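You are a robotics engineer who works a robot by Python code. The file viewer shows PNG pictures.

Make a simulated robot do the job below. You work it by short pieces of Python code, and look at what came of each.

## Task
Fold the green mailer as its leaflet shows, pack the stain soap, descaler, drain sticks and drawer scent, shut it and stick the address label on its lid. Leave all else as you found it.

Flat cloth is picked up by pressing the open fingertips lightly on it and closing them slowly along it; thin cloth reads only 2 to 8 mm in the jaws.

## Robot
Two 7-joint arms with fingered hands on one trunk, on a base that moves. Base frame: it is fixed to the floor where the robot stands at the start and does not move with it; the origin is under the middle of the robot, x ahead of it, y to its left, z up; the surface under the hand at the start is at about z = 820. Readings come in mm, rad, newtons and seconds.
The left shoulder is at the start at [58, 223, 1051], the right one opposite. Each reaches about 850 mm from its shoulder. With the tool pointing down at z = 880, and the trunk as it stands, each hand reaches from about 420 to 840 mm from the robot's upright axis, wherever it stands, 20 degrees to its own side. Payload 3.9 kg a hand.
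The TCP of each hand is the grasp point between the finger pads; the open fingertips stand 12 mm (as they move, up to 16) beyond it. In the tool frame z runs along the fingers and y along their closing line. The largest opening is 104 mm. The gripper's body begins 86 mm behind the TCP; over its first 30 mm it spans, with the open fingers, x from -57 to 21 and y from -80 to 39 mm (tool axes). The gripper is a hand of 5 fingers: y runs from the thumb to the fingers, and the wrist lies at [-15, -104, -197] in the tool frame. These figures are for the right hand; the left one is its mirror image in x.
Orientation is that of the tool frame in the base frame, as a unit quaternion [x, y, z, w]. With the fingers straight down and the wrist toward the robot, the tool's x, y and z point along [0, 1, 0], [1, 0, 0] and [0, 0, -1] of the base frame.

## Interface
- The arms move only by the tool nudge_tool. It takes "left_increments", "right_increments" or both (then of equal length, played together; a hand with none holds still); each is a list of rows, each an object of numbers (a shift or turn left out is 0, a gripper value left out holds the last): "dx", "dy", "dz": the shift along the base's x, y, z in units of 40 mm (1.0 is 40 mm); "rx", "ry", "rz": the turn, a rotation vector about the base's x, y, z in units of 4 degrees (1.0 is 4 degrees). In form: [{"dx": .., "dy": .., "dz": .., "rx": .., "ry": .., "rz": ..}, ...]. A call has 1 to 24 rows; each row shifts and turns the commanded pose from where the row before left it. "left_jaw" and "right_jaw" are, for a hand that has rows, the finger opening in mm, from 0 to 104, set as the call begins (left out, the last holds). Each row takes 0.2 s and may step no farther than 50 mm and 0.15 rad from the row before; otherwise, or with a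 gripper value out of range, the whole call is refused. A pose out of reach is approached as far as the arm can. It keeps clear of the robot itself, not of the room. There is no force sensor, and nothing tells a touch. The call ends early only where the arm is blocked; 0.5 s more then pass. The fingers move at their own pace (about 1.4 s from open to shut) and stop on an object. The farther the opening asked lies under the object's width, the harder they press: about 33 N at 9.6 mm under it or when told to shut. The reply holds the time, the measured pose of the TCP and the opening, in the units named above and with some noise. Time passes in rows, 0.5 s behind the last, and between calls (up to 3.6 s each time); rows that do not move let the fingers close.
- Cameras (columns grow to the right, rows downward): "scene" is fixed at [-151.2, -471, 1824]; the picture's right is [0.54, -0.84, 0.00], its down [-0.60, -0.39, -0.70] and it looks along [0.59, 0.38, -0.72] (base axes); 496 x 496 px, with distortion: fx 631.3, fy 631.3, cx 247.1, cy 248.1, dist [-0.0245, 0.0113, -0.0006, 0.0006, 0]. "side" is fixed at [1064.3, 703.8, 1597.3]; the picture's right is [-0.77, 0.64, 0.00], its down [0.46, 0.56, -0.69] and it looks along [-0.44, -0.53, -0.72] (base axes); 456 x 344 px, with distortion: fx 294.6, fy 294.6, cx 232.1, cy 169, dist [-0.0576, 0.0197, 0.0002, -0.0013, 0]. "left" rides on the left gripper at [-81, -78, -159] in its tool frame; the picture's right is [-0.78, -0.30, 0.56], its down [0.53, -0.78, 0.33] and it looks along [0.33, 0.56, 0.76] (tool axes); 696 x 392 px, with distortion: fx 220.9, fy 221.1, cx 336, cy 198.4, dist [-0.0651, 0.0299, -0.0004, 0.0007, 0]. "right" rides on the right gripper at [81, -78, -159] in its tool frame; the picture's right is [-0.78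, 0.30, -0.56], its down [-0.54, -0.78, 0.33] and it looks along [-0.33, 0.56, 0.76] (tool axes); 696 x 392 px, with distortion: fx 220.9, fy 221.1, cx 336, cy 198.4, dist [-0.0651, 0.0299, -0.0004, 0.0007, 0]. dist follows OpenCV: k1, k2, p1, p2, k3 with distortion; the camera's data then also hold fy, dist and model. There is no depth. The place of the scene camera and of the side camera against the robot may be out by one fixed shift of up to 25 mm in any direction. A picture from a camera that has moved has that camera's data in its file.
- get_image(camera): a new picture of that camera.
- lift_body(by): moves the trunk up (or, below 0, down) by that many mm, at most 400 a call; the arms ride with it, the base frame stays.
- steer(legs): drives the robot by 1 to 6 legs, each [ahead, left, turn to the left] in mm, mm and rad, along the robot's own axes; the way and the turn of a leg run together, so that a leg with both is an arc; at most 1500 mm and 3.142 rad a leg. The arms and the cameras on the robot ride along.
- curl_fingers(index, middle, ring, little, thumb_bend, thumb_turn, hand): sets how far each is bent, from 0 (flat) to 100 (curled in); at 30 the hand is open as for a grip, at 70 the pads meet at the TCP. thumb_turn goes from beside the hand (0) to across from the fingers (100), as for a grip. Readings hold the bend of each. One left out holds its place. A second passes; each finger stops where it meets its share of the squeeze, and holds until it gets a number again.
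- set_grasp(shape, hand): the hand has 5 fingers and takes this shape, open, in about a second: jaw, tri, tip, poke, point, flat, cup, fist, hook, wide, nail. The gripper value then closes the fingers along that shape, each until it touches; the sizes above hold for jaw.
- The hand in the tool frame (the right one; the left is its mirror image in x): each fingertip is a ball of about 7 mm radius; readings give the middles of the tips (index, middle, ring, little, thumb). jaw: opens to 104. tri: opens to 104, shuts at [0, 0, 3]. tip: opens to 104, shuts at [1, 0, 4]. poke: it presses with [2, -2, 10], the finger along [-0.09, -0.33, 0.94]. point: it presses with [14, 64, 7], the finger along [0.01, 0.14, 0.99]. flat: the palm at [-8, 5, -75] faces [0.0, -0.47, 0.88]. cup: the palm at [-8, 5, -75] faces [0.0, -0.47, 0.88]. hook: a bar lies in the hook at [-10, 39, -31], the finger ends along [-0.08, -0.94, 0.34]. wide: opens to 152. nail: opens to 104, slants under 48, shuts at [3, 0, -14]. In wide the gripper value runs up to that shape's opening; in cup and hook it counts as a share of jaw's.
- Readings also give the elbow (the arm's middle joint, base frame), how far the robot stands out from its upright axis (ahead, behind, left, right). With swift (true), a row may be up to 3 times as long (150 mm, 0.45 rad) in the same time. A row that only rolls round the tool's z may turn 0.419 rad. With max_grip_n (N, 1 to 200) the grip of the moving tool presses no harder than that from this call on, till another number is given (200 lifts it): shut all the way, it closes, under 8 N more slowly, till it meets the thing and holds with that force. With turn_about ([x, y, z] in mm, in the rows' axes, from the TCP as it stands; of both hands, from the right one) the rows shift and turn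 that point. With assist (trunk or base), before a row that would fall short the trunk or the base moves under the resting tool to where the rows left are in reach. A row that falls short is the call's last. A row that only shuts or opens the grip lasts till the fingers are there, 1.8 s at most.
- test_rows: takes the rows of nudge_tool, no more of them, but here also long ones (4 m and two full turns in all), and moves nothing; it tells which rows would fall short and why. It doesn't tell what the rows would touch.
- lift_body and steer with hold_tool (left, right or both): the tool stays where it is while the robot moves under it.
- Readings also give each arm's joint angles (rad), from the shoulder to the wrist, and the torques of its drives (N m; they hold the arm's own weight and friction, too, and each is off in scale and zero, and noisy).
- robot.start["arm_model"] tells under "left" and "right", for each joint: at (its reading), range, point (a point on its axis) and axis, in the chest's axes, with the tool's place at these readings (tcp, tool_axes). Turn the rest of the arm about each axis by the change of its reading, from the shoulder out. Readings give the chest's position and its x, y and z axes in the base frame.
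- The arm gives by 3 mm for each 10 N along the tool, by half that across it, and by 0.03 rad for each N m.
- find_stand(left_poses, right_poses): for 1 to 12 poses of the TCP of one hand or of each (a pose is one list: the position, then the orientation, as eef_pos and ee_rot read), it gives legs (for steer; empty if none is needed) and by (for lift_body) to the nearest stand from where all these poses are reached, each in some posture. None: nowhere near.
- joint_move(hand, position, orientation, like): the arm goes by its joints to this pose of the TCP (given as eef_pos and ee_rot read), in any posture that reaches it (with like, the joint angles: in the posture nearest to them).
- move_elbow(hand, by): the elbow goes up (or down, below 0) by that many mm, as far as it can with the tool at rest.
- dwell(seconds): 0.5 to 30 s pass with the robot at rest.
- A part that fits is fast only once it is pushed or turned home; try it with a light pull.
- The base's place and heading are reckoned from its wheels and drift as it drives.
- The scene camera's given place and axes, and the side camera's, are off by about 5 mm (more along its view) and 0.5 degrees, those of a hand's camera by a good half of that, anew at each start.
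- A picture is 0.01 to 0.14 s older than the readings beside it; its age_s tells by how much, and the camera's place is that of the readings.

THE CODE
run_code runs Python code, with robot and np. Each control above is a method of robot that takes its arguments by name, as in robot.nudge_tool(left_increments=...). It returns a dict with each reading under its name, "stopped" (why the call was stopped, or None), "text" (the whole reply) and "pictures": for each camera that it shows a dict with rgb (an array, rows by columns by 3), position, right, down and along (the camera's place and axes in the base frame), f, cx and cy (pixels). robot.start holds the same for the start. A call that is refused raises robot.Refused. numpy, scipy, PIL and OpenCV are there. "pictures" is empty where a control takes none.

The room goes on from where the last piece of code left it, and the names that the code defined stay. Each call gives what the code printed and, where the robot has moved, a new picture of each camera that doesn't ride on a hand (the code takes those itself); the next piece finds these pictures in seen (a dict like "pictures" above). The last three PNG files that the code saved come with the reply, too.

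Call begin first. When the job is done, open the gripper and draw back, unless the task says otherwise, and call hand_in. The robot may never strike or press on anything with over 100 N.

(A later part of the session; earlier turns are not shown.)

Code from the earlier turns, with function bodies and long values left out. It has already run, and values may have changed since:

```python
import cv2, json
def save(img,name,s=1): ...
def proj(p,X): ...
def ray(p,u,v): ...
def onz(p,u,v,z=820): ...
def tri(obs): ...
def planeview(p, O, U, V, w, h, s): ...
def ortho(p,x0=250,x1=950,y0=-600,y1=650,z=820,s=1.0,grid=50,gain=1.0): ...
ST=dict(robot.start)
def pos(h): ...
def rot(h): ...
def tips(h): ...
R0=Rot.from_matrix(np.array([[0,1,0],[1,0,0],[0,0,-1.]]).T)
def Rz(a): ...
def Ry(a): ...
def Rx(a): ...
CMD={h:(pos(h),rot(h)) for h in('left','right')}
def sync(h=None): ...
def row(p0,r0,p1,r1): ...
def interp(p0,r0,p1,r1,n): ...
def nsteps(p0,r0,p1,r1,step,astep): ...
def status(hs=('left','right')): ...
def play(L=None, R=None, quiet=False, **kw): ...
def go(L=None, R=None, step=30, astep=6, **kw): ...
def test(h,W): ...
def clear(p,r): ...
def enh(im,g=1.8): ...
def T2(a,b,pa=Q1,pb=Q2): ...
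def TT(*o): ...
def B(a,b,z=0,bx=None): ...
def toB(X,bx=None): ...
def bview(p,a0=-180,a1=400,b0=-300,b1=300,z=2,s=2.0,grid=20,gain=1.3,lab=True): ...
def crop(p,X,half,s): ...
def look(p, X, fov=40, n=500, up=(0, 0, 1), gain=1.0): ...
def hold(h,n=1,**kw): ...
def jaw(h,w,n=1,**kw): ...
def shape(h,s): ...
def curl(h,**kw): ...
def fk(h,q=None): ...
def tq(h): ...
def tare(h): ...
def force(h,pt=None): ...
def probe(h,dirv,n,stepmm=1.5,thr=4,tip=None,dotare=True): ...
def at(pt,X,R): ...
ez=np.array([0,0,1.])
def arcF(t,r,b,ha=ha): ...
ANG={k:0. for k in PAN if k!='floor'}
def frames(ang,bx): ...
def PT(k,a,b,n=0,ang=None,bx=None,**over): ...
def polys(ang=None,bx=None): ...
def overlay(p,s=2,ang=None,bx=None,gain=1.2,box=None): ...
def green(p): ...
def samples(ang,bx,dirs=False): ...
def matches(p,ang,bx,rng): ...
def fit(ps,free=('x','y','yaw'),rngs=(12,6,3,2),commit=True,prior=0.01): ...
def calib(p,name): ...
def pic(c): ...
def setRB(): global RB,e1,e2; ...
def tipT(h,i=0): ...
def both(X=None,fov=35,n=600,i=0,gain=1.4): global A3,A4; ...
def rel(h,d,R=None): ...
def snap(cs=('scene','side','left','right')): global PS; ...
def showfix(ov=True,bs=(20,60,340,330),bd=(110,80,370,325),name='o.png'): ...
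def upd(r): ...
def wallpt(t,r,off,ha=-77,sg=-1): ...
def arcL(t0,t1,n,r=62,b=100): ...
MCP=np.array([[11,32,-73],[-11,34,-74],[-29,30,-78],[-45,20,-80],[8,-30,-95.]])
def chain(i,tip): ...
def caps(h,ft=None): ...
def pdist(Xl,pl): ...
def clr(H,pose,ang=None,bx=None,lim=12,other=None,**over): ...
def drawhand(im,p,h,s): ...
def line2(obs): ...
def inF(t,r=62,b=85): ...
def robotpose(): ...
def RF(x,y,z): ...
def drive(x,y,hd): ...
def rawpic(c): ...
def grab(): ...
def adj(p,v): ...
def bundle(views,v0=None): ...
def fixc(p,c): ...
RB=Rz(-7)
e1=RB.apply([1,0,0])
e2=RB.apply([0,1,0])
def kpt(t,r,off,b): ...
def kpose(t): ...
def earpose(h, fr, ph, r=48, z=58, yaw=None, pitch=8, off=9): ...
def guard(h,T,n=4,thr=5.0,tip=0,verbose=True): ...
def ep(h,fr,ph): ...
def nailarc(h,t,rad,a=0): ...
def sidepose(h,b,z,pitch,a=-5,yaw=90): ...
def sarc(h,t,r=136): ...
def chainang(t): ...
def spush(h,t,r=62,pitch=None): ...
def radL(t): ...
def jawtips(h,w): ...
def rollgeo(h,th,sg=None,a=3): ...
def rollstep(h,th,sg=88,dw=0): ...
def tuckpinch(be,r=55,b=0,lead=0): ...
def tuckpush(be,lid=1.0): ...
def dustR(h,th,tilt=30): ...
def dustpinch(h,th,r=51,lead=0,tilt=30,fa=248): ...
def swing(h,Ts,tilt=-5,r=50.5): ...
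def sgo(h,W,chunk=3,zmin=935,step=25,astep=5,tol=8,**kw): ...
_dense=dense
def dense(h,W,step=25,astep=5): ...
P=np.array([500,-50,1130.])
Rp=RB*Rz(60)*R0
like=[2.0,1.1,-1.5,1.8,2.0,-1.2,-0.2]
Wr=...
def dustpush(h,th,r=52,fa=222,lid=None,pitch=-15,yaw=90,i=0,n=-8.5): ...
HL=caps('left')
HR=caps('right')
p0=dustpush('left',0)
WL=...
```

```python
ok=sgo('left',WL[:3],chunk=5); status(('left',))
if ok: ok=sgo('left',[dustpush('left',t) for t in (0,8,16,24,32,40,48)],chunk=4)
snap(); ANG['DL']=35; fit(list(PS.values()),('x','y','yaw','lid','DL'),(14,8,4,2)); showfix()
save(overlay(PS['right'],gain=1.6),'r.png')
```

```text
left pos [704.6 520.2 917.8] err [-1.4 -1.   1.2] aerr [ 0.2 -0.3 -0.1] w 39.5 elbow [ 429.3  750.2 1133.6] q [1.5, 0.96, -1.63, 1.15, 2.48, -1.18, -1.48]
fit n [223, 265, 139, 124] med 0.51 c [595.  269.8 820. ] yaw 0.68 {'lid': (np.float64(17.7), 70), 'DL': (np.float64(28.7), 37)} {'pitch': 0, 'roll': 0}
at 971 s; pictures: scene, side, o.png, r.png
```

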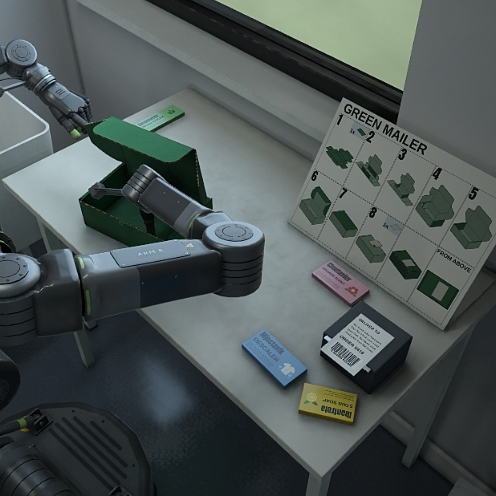

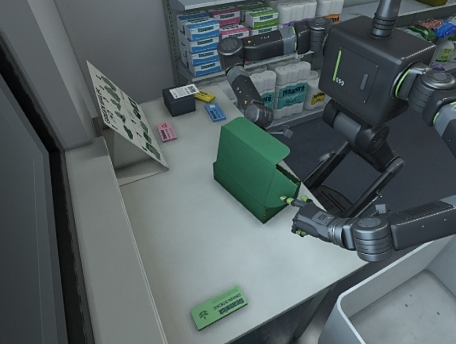

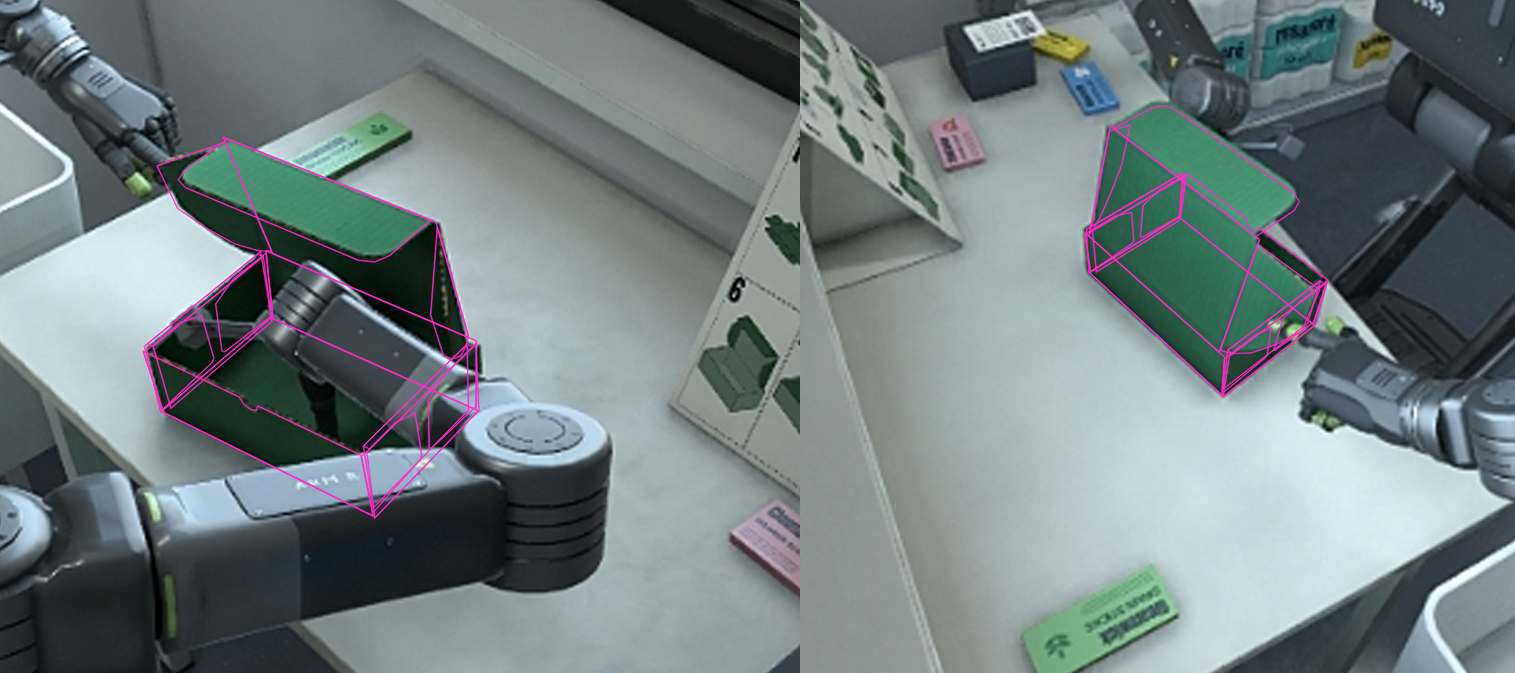

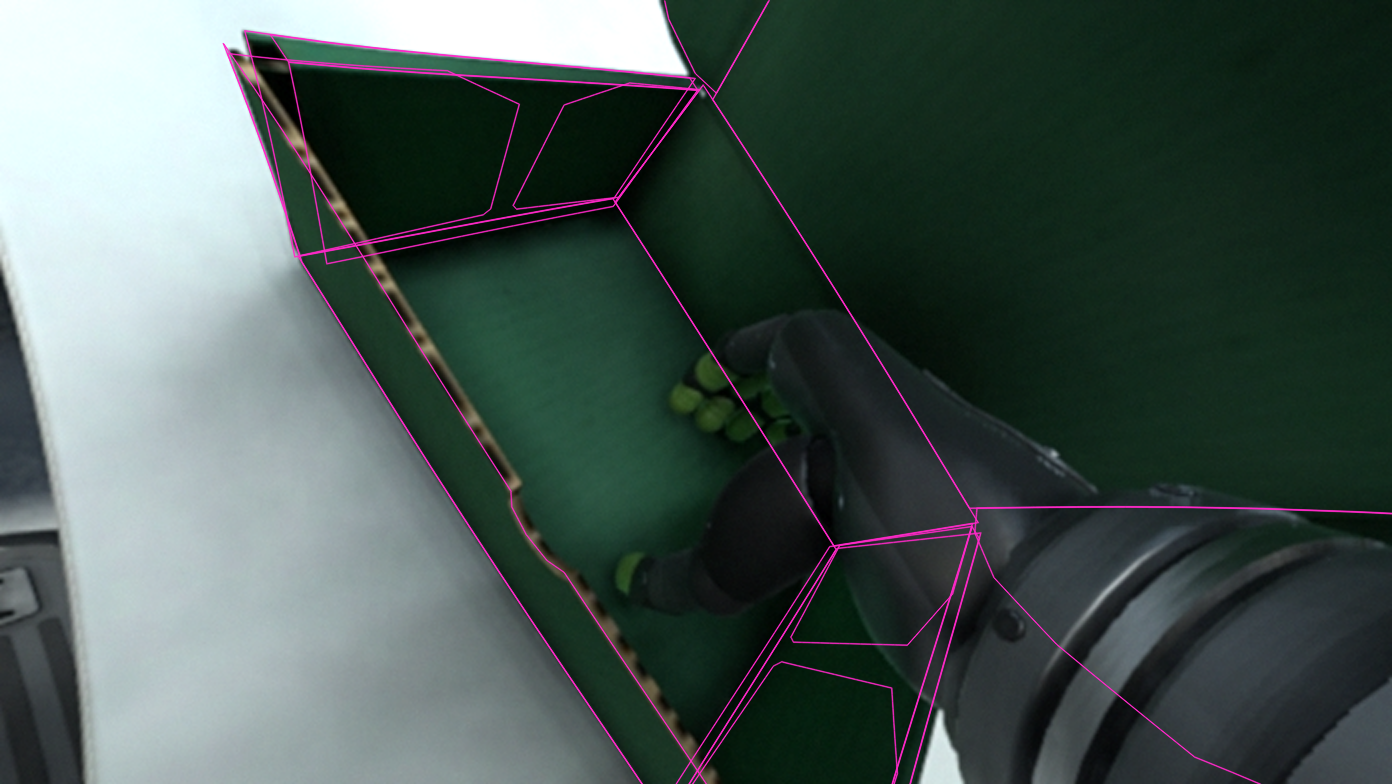

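```python
ok=sgo('left',[dustpush('left',t,lid=3.5,r=50) for t in (55,62,69,76)],chunk=4)
snap(); ANG['DL']=68; ANG['lid']=10; fit(list(PS.values()),('x','y','yaw','lid','DL'),(14,8,4,2)); showfix()
print(toB(tips('left')[0]))
```

```text
fit n [214, 254, 146, 120] med 0.5 c [594.9 269.8 820. ] yaw 0.9 {'lid': (np.float64(17.8), 69), 'DL': (np.float64(72.0), 38)} {'pitch': 0, 'roll': 0}
[ 37.7 131.7 145.5]
at 972 s; pictures: scene, side, o.png
```

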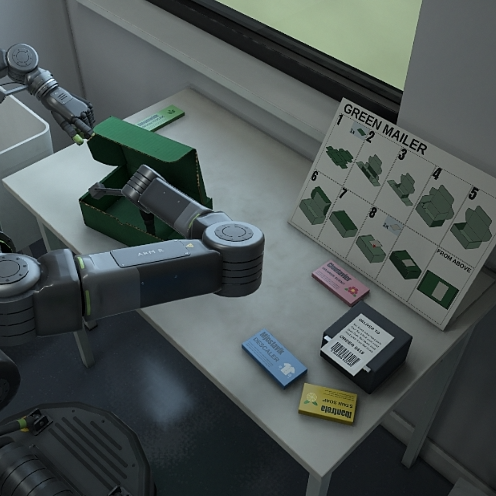

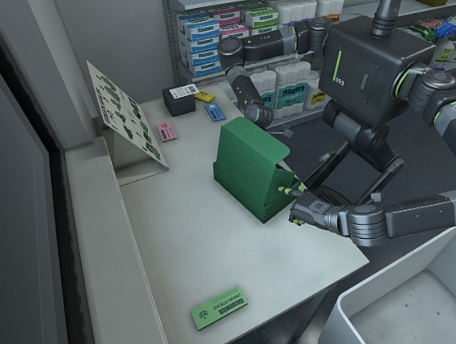

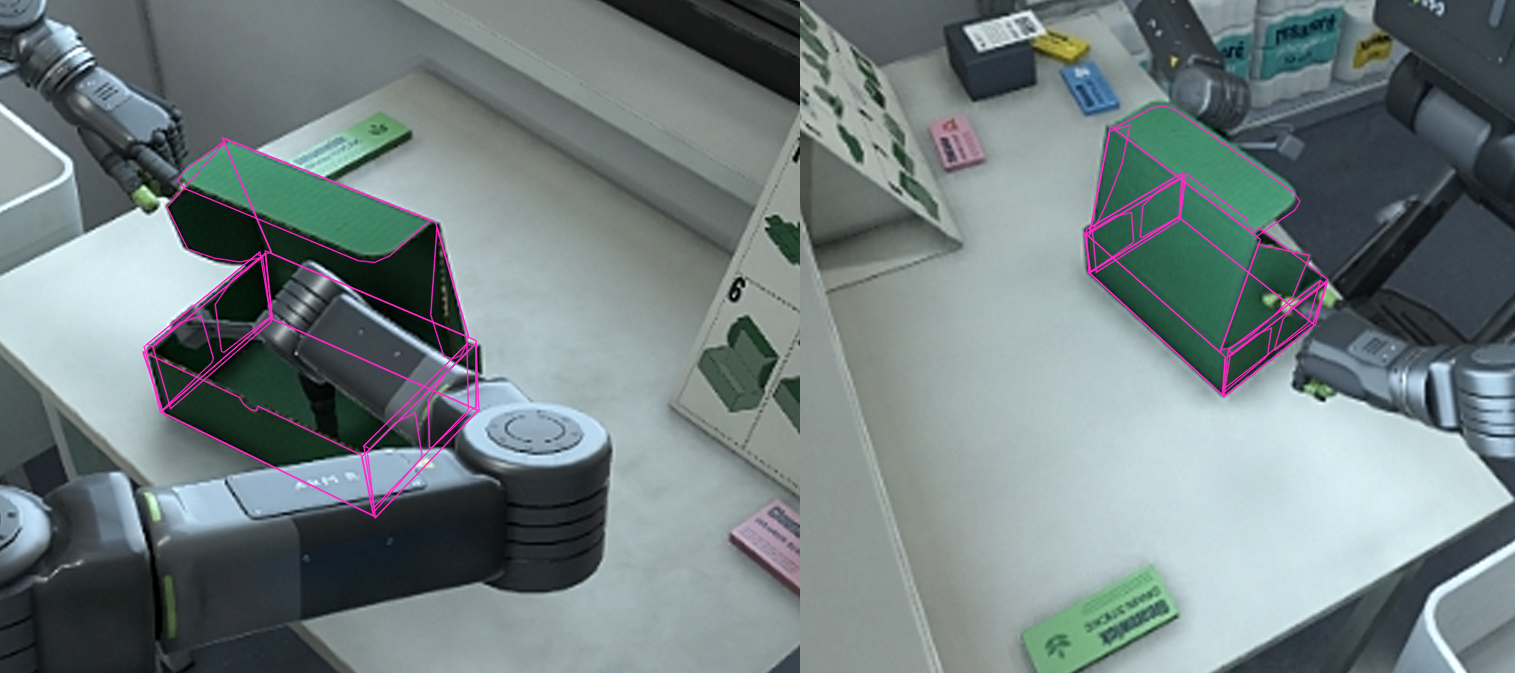

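```python
c=CMD['left']
ok=sgo('left',[(c[0]+e1*3-e2*5,c[1]),(c[0]+e1*6-e2*9,c[1]),(c[0]+e1*7-e2*12.5,c[1])],chunk=4)
snap(); ANG['DL']=88; ANG['lid']=10; fit(list(PS.values()),('x','y','yaw','lid','DL'),(14,8,4,2)); print(toB(tips('left')[0]))
a=overlay(PS['right'],gain=1.8)
c=CMD['left']
ok=sgo('left',[(c[0]+e1*3+e2*18,c[1]),(c[0]+e2*70-e1*15,c[1])],chunk=6)
snap(); ANG['DL']=62; ANG['lid']=5; fit(list(PS.values()),('x','y','yaw','lid','DL','DR','tuck'),(14,8,4,2)); setRB(); showfix(); save(a,'r.png')
```

```text
fit n [199, 240, 168, 115] med 0.53 c [594.7 269.8 820. ] yaw 0.95 {'lid': (np.float64(12.1), 71), 'DL': (np.float64(93.1), 28)} {'pitch': 0, 'roll': 0}
[ 42.6 115.9 150.7]
fit n [210, 287, 173, 118] med 0.49 c [594.8 269.8 820. ] yaw 0.9 {'lid': (np.float64(10.1), 69), 'DL': (np.float64(62.9), 34), 'DR': (np.float64(58.8), 58), 'tuck': (np.float64(73.8), 80)} {'pitch': 0, 'roll': 0}
at 975 s; pictures: scene, side, o.png, r.png
```

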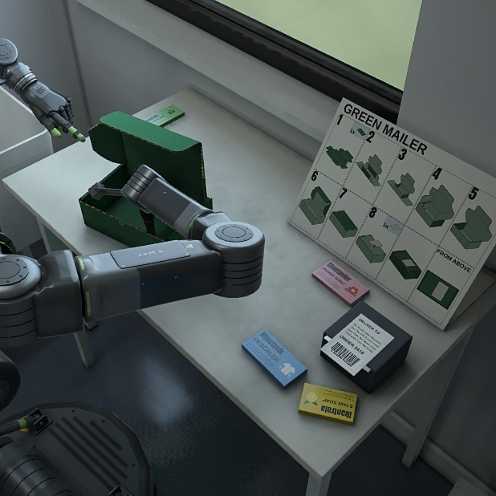

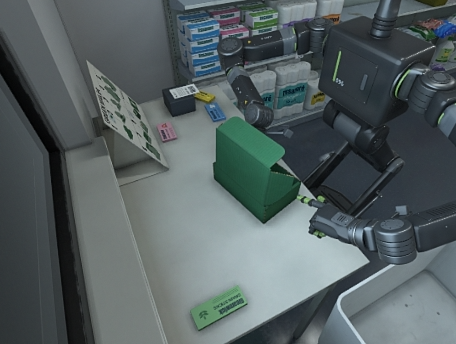

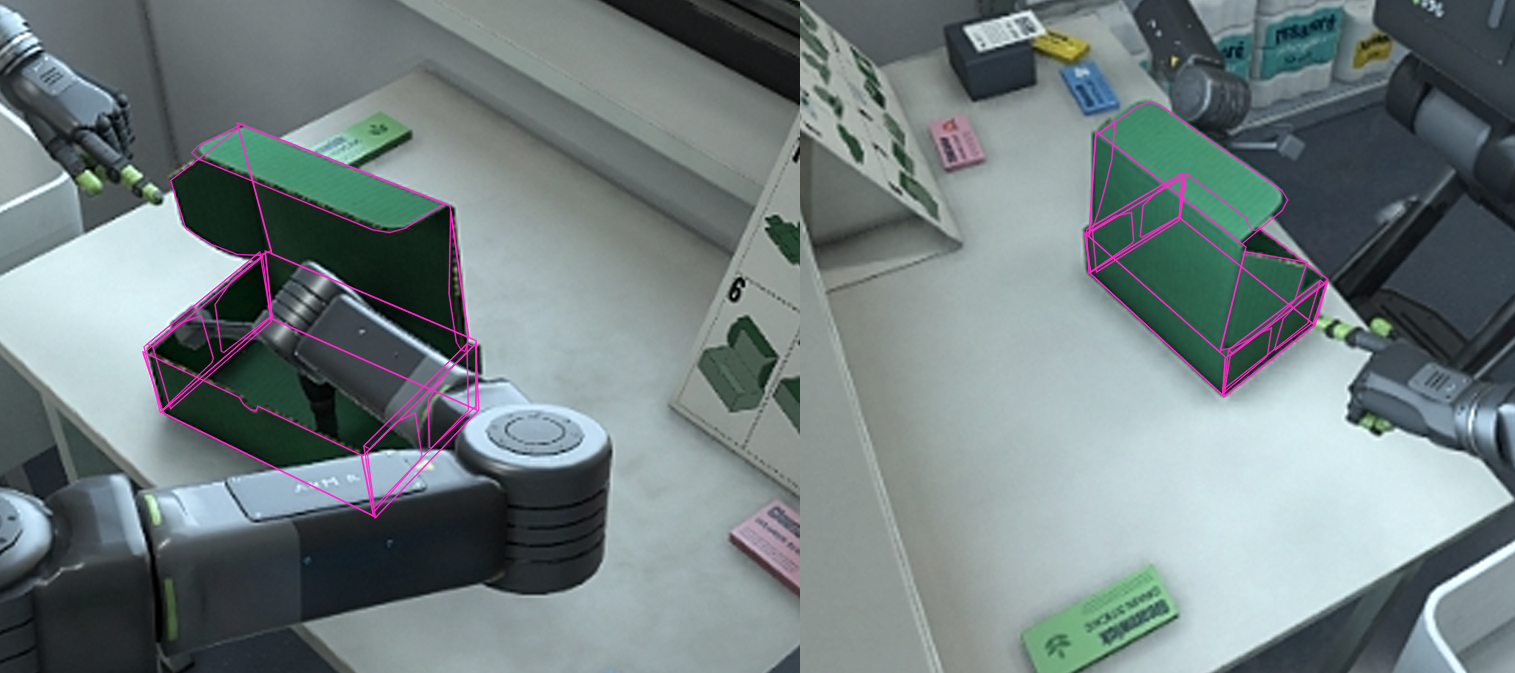

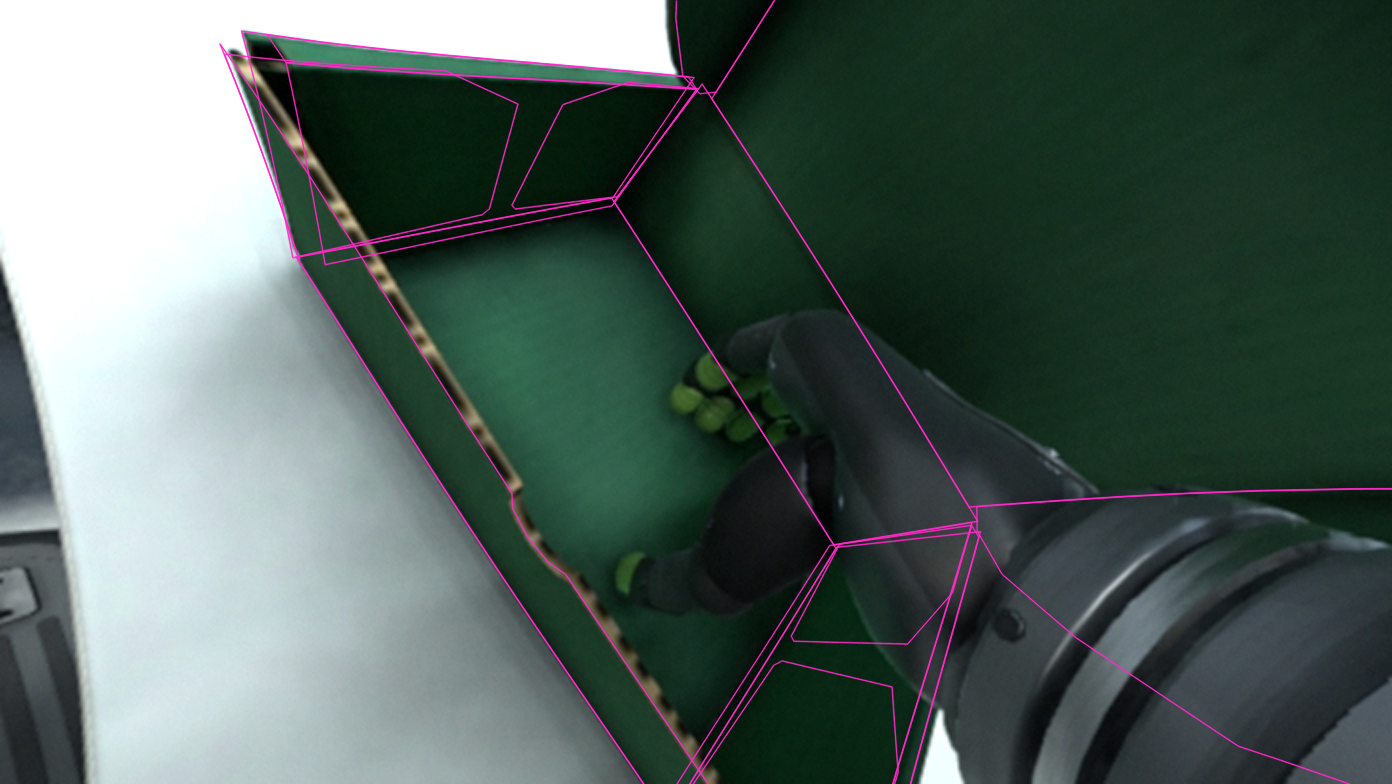

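```python
HR=caps('right')
Wo=[(B(-4,-22,40),RB*Rz(28)*R0),(B(-10,-22,100),RB*Rz(28)*R0),(B(-55,-35,120),RB*Rz(28)*R0),(B(-90,-140,165),RB*Rz(35)*R0),(np.array([500,-20,1000.]),Rz(20)*R0)]
for w in dense('right',Wo,35,10): 
    c=clr(HR,w,lim=15)
    if c: print(toB(w[0]),c)
ok=sgo('right',Wo,chunk=6,tol=12)
ok=sgo('left',[(np.array([690,560,1010.]),Rz(-75)*R0)],chunk=6); shape('left','jaw')
status()
snap()
save(enh(PS['left']['rgb'],1.0),'l.png',2); save(enh(PS['right']['rgb'],1.0),'r.png',2)
```

```text
[-10. -22. 100.] {'tuck': (14, 'flange')}
left pos [ 689.6  558.9 1011.5] err [-0.4 -1.1  1.5] aerr [0.1 0.  0.3] w 92.9 elbow [ 396.5  779.5 1191.7] q [1.78, 1.07, -1.68, 1.39, 2.15, -1.21, -0.93]
right pos [ 500.   -21.4 1001.8] err [ 0.  -1.4  1.8] aerr [ 0.4 -0.   0.1] w 69.1 elbow [ 156.2 -241.4 1172.5] q [1.71, 1.4, -1.55, 2.19, 1.44, -1.03, 0.36]
at 984 s; pictures: scene, side, l.png, r.png
```

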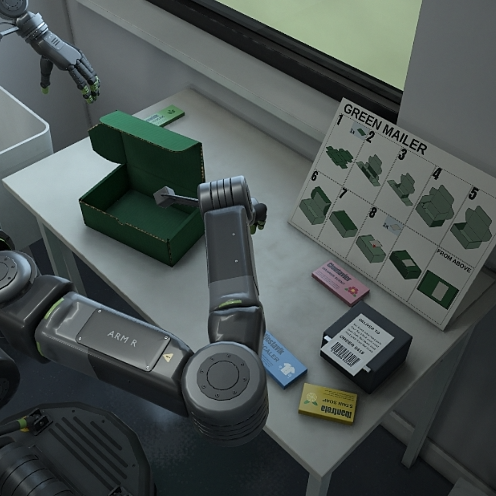

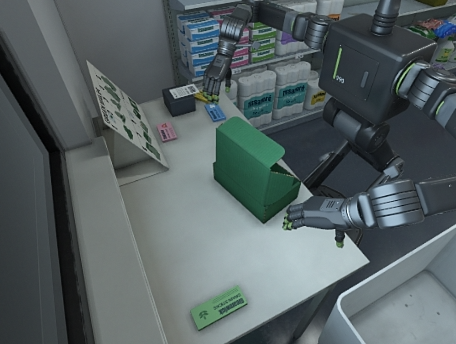

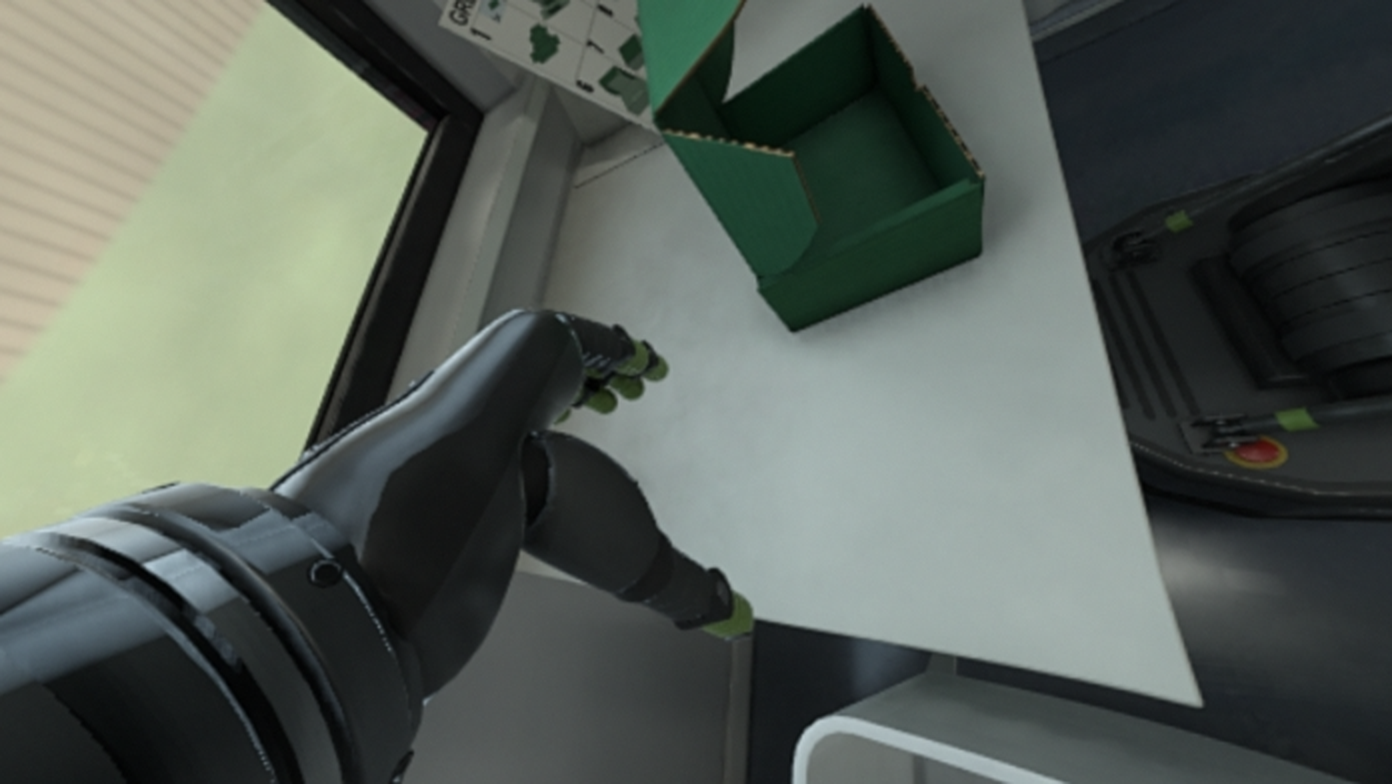

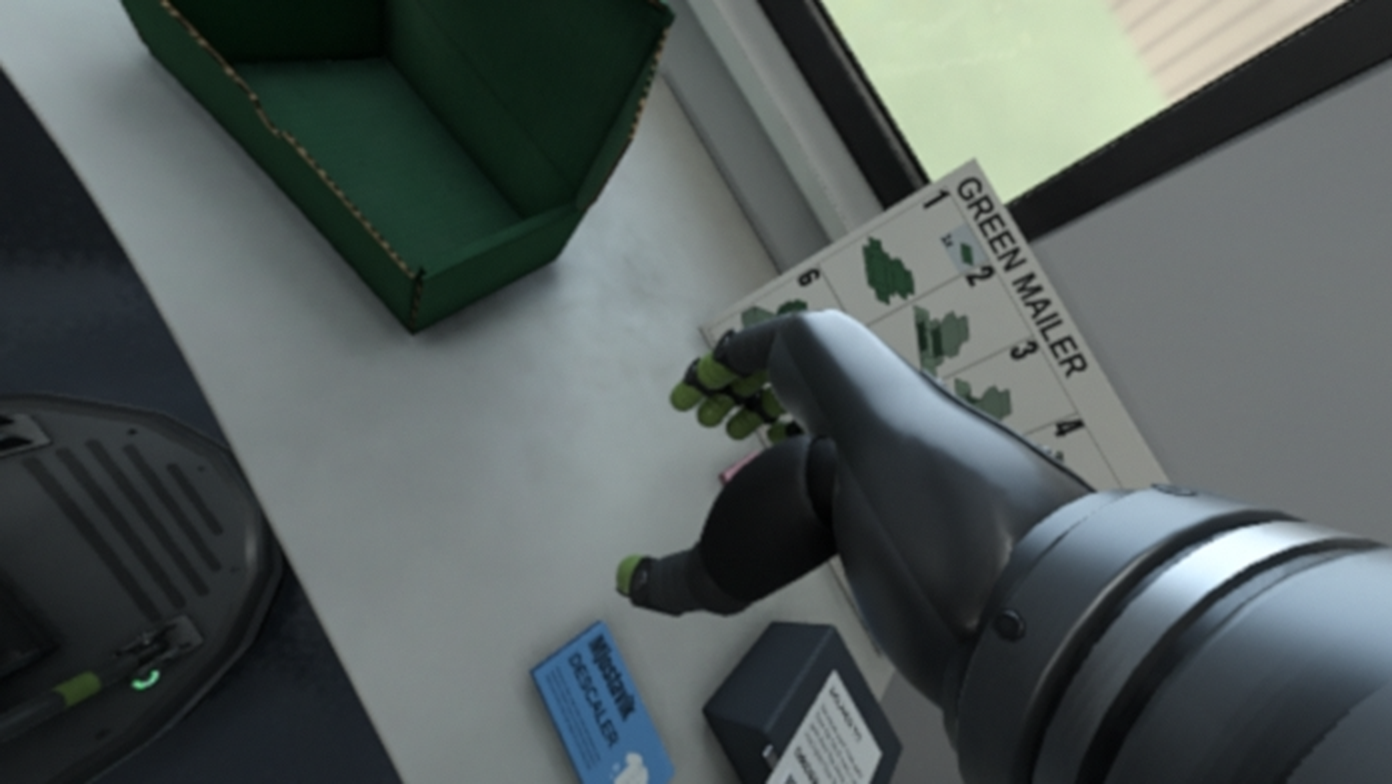

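```python
GP={}
ok=sgo('left',[(np.array([745,600,1000.]),Rz(-15)*Ry(-15)*R0)],chunk=6)
ok=sgo('right',[(np.array([500,-150,1010.]),Rz(5)*R0),(np.array([470,-290,1010.]),Rz(-5)*R0)],chunk=6)
status()
snap(); GP['a']=dict(PS)
save(enh(PS['left']['rgb'],1.0),'l.png',2); save(enh(PS['right']['rgb'],1.0),'r.png',2)
```

```text
left pos [ 742.6  597.8 1000.9] err [-2.4 -2.2  0.9] aerr [ 0.3  0.1 -0.1] w 96.4 elbow [ 344.8  815.1 1176.7] q [1.77, 1.27, -1.76, 1.77, 1.15, -0.71, 0.59]
right pos [ 468.5 -289.1 1010.4] err [-1.5  0.9  0.4] aerr [0.4 0.1 0.1] w 69.1 elbow [  67.4 -239.4 1166.3] q [1.62, 1.66, -1.43, 1.67, 1.62, -1.07, -0.05]
at 996 s; pictures: scene, side, l.png, r.png
```

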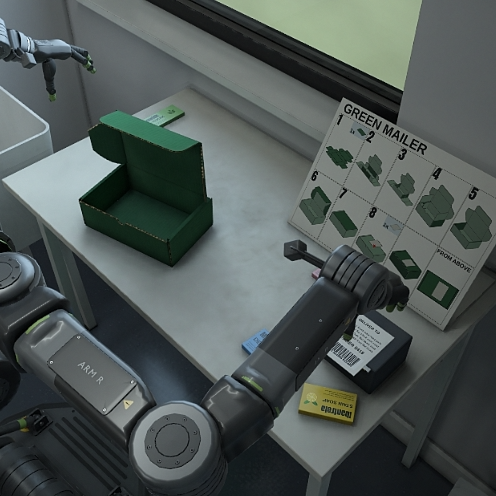

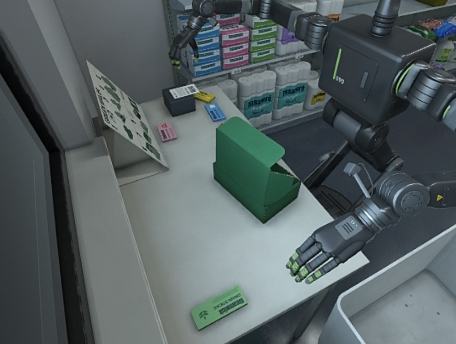

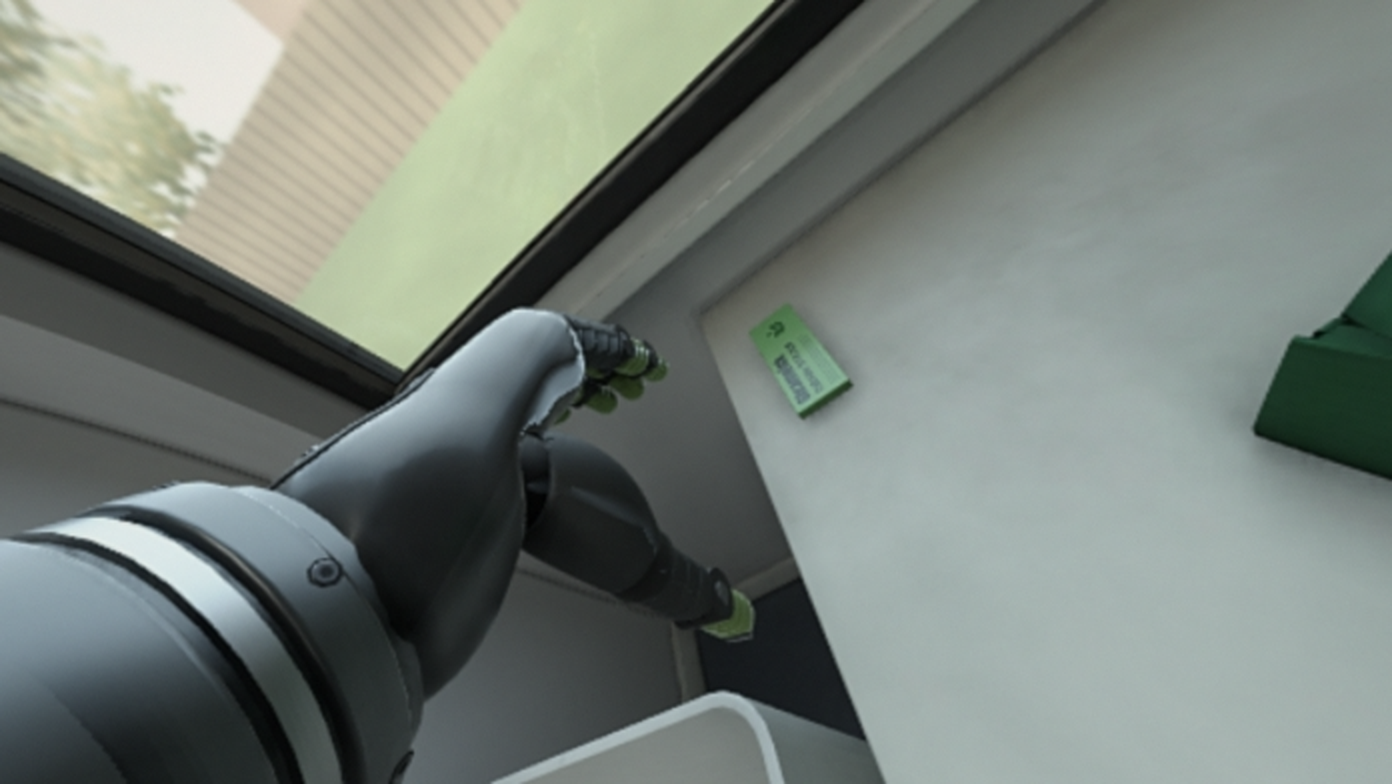

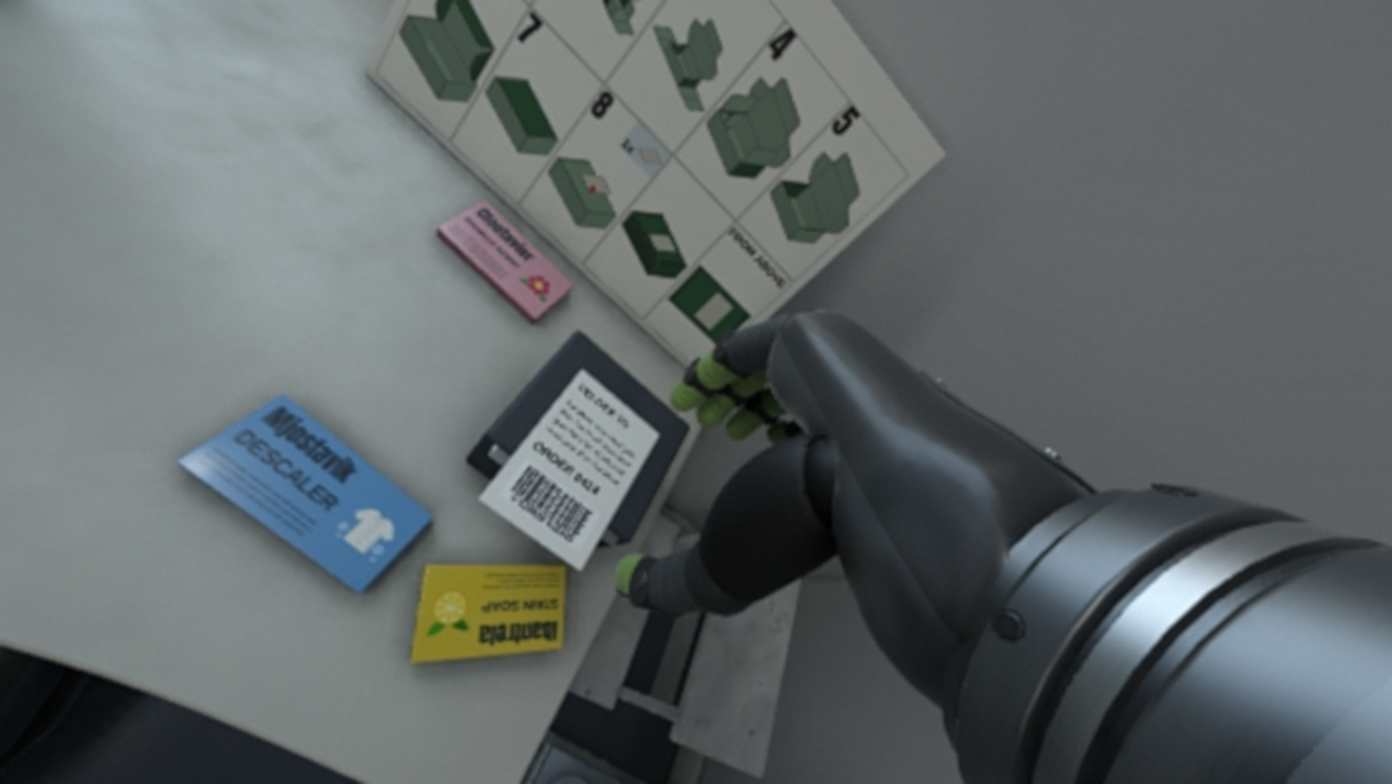

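```python
ok=sgo('right',[(np.array([440,-60,1030.]),Rz(-25)*R0)],chunk=8)
snap(); GP['b']=dict(PS)
from scipy.optimize import least_squares
def cub(g):
    x,y,yaw,L,W,H=g[:6]; z0=g[6] if len(g)>6 else 820
    P=np.array([[sx*L/2,sy*W/2,z] for z in (0,H) for sx,sy in ((-1,-1),(1,-1),(1,1),(-1,1))])
    return Rz(yaw).apply(P)+[x,y,z0]
HUE={'green':(50,75),'blue':(98,112),'pink':(155,178),'yellow':(20,35)}
def silh(p,name,g,S=4):
    uv=proj(p,cub(g)); u0,v0=np.maximum(uv.min(0)-14,0).astype(int); u1,v1=(uv.max(0)+14).astype(int)
    im=p['rgb'][v0:v1,u0:u1]
    if im.size==0: return None
    im=cv2.resize(im,None,fx=S,fy=S,interpolation=cv2.INTER_CUBIC); hsv=cv2.cvtColor(im,cv2.COLOR_RGB2HSV)
    lo,hi=HUE[name]; h=hsv[...,0]; m=(h>=lo)&(h<=hi)&(hsv[...,2]>45)
    s=np.median(hsv[...,1][m&(hsv[...,1]>50)]); m&=hsv[...,1]>max(0.55*s,35)
    n,lab,st,_=cv2.connectedComponentsWithStats(cv2.morphologyEx(m.astype(np.uint8),cv2.MORPH_CLOSE,np.ones((5,5)))); k=1+np.argmax(st[1:,4])
    hull=cv2.convexHull(np.argwhere(lab==k)[:,::-1].astype(np.int32))[:,0]
    pts=np.vstack([np.linspace(hull[i],hull[(i+1)%len(hull)],max(1,int(np.linalg.norm(hull[i]-hull[(i+1)%len(hull)])/6)),endpoint=False) for i in range(len(hull))])
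    return (pts+0.5)/S-0.5+[u0,v0]
def fitcub(name,g0,ps,fix=None):
    g=np.array(g0,float)
    for it in range(2):
        S=[silh(p,name,g) for p in ps]
        def res(v):
            gg=g.copy(); idx=[i for i in range(6) if not fix or i not in fix]; gg[idx]=v; r=[]
            for p,s in zip(ps,S):
                hull=cv2.convexHull(proj(p,cub(gg)).astype(np.float32)); uv=proj(p,cub(gg))[cv2.convexHull(proj(p,cub(gg)).astype(np.float32),returnPoints=False)[:,0]]
                e=np.roll(uv,-1,0)-uv; nn=np.c_[e[:,1],-e[:,0]]/np.linalg.norm(e,axis=1)[:,None]
                if ((uv.mean(0)-uv[0])@nn[0])>0: nn=-nn
                r.append((((s[:,None]-uv[None])*nn[None]).sum(2)).max(1)/np.sqrt(len(s)/60))
            return np.concatenate(r)
        idx=[i for i in range(6) if not fix or i not in fix]
        o=least_squares(res,g[idx],loss='soft_l1',diff_step=1e-3); g[idx]=o.x
    print(name,g,'med',np.median(np.abs(o.fun)).round(2)); return g
def showcub(p,g,S=5,gain=1.2):
    uv=proj(p,cub(g)); u0,v0=np.maximum(uv.mean(0)-[75,60],0).astype(int)
    im=np.zeros((120,150,3),np.uint8); c=p['rgb'][v0:v0+120,u0:u0+150]; im[:c.shape[0],:c.shape[1]]=c
    im=cv2.resize(enh(im,gain),None,fx=S/2,fy=S/2,interpolation=cv2.INTER_CUBIC); q=((uv-[u0,v0]+0.5)*S/2-0.5)
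    for i,j in ((0,1),(1,2),(2,3),(3,0),(4,5),(5,6),(6,7),(7,4),(0,4),(1,5),(2,6),(3,7)): cv2.line(im,tuple(np.round(q[i]).astype(int)),tuple(np.round(q[j]).astype(int)),(255,0,0),1,cv2.LINE_AA)
    return im
A,Bb=GP['a'],GP['b']
G={}
V={'green':[A['left'],A['side'],Bb['side']],'blue':[A['right'],Bb['right'],Bb['scene'],A['side']],'pink':[A['right'],Bb['scene'],A['side']],'yellow':[A['right'],A['scene'],Bb['scene']]}
G0={'green':(935,500,-8,140,55,15),'blue':(448,-155,-100,125,60,15),'pink':(670,-175,-104,105,52,14),'yellow':(400,-295,-45,95,55,15)}
rows=[]
for k in V:
    G[k]=fitcub(k,G0[k],V[k]); r=[showcub(p,G[k]) for p in V[k]]
    while len(r)<4: r.append(np.zeros_like(r[0]))
    rows.append(np.hstack(r))
save(np.vstack(rows),'g.png')
```

```text
green [928.3 496.9 -11.7 138.   54.   10.4] med 0.1
blue [ 435.5 -153.5 -107.3  120.3   58.6   14. ] med 0.41
pink [ 670.5 -174.4 -104.8  106.4   56.8    6.7] med 0.52
yellow [ 405.2 -283.4  -70.8   96.6   55.    17. ] med 0.59
at 1002 s; pictures: scene, side, g.png
```

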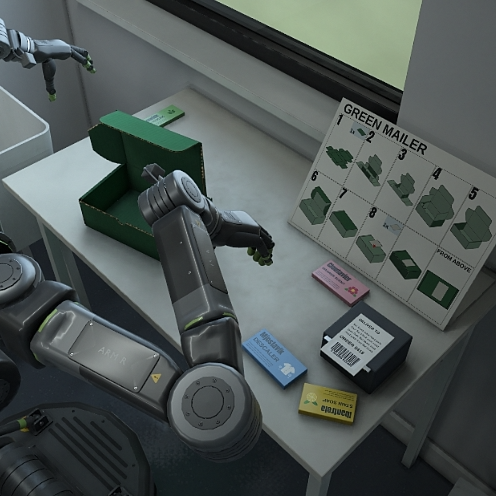

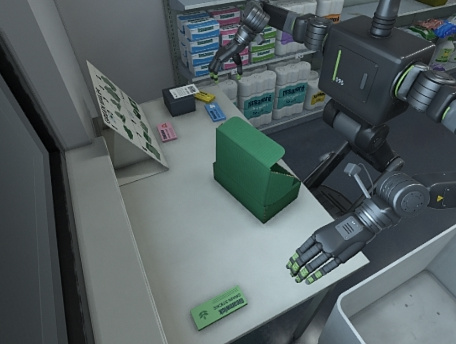

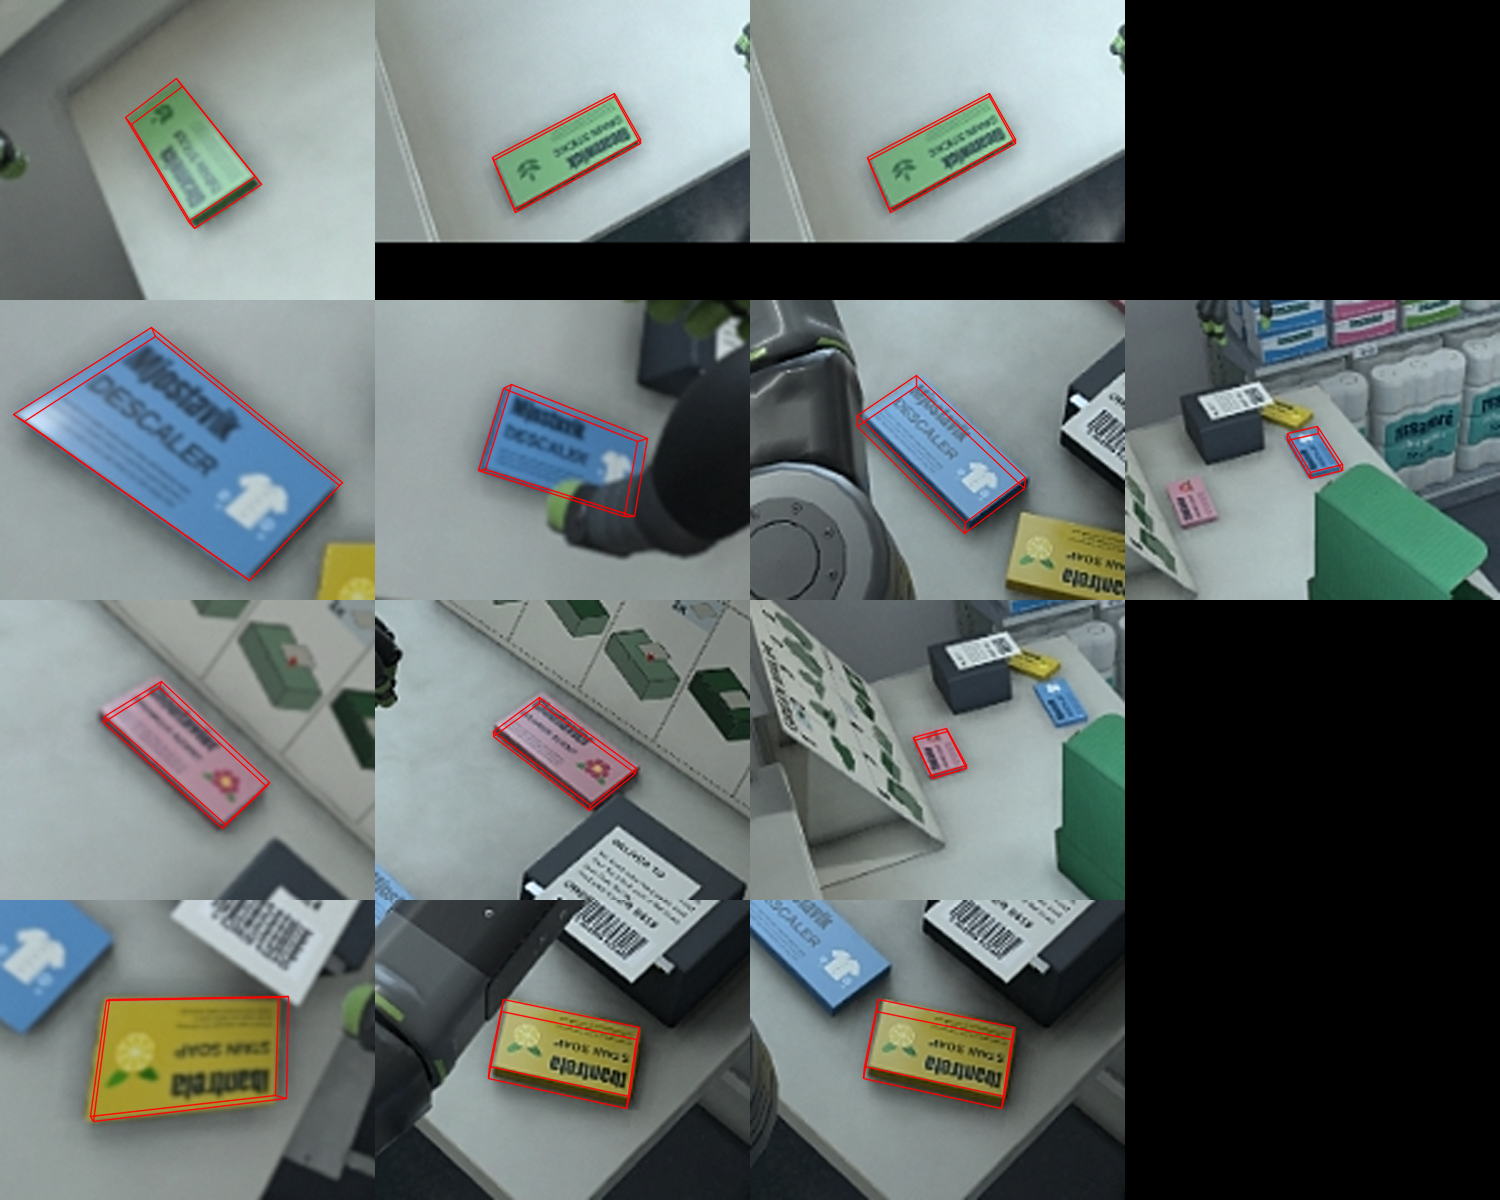

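```python
def crop(p,X,w=90,h=70,S=7,gain=1.6,lines=()):
    uv=proj(p,np.array([X]))[0]; u0,v0=np.maximum(uv-[w/2,h/2],0).astype(int)
    im=np.zeros((h,w,3),np.uint8); c=p['rgb'][v0:v0+h,u0:u0+w]; im[:c.shape[0],:c.shape[1]]=c
    im=cv2.resize(enh(im,gain),None,fx=S,fy=S,interpolation=cv2.INTER_CUBIC)
    for Ls,col in lines:
        q=(proj(p,np.array(Ls))-[u0,v0]+0.5)*S-0.5
        cv2.polylines(im,[np.round(q*16).astype(np.int32)],False,col,1,cv2.LINE_AA,4)
    return im
def cublines(g,col=(255,0,0)):
    P=cub(g); return [(P[[0,1,2,3,0]],col),(P[[4,5,6,7,4]],col)]+[(P[[i,i+4]],col) for i in range(4)]
LAB=np.array([[458,-234.5,897],[567,-260,899],[550,-333,900],[441,-307.5,898],[458,-234.5,897.]])
DISP=[540,-297,-13,116,116,76]
ln=cublines(DISP)+[(LAB,(0,255,255))]
X=[520,-290,870]
save(np.hstack([crop(A['right'],X,150,150,4,2.2,ln),crop(Bb['scene'],X,120,120,5,2.2,ln),crop(A['side'],X,60,60,10,2.0,ln)]),'g.png')
print(MCP)
```

```text
[[ 11.  32. -73.]
 [-11.  34. -74.]
 [-29.  30. -78.]
 [-45.  20. -80.]
 [  8. -30. -95.]]
at 1002 s; pictures: g.png
```

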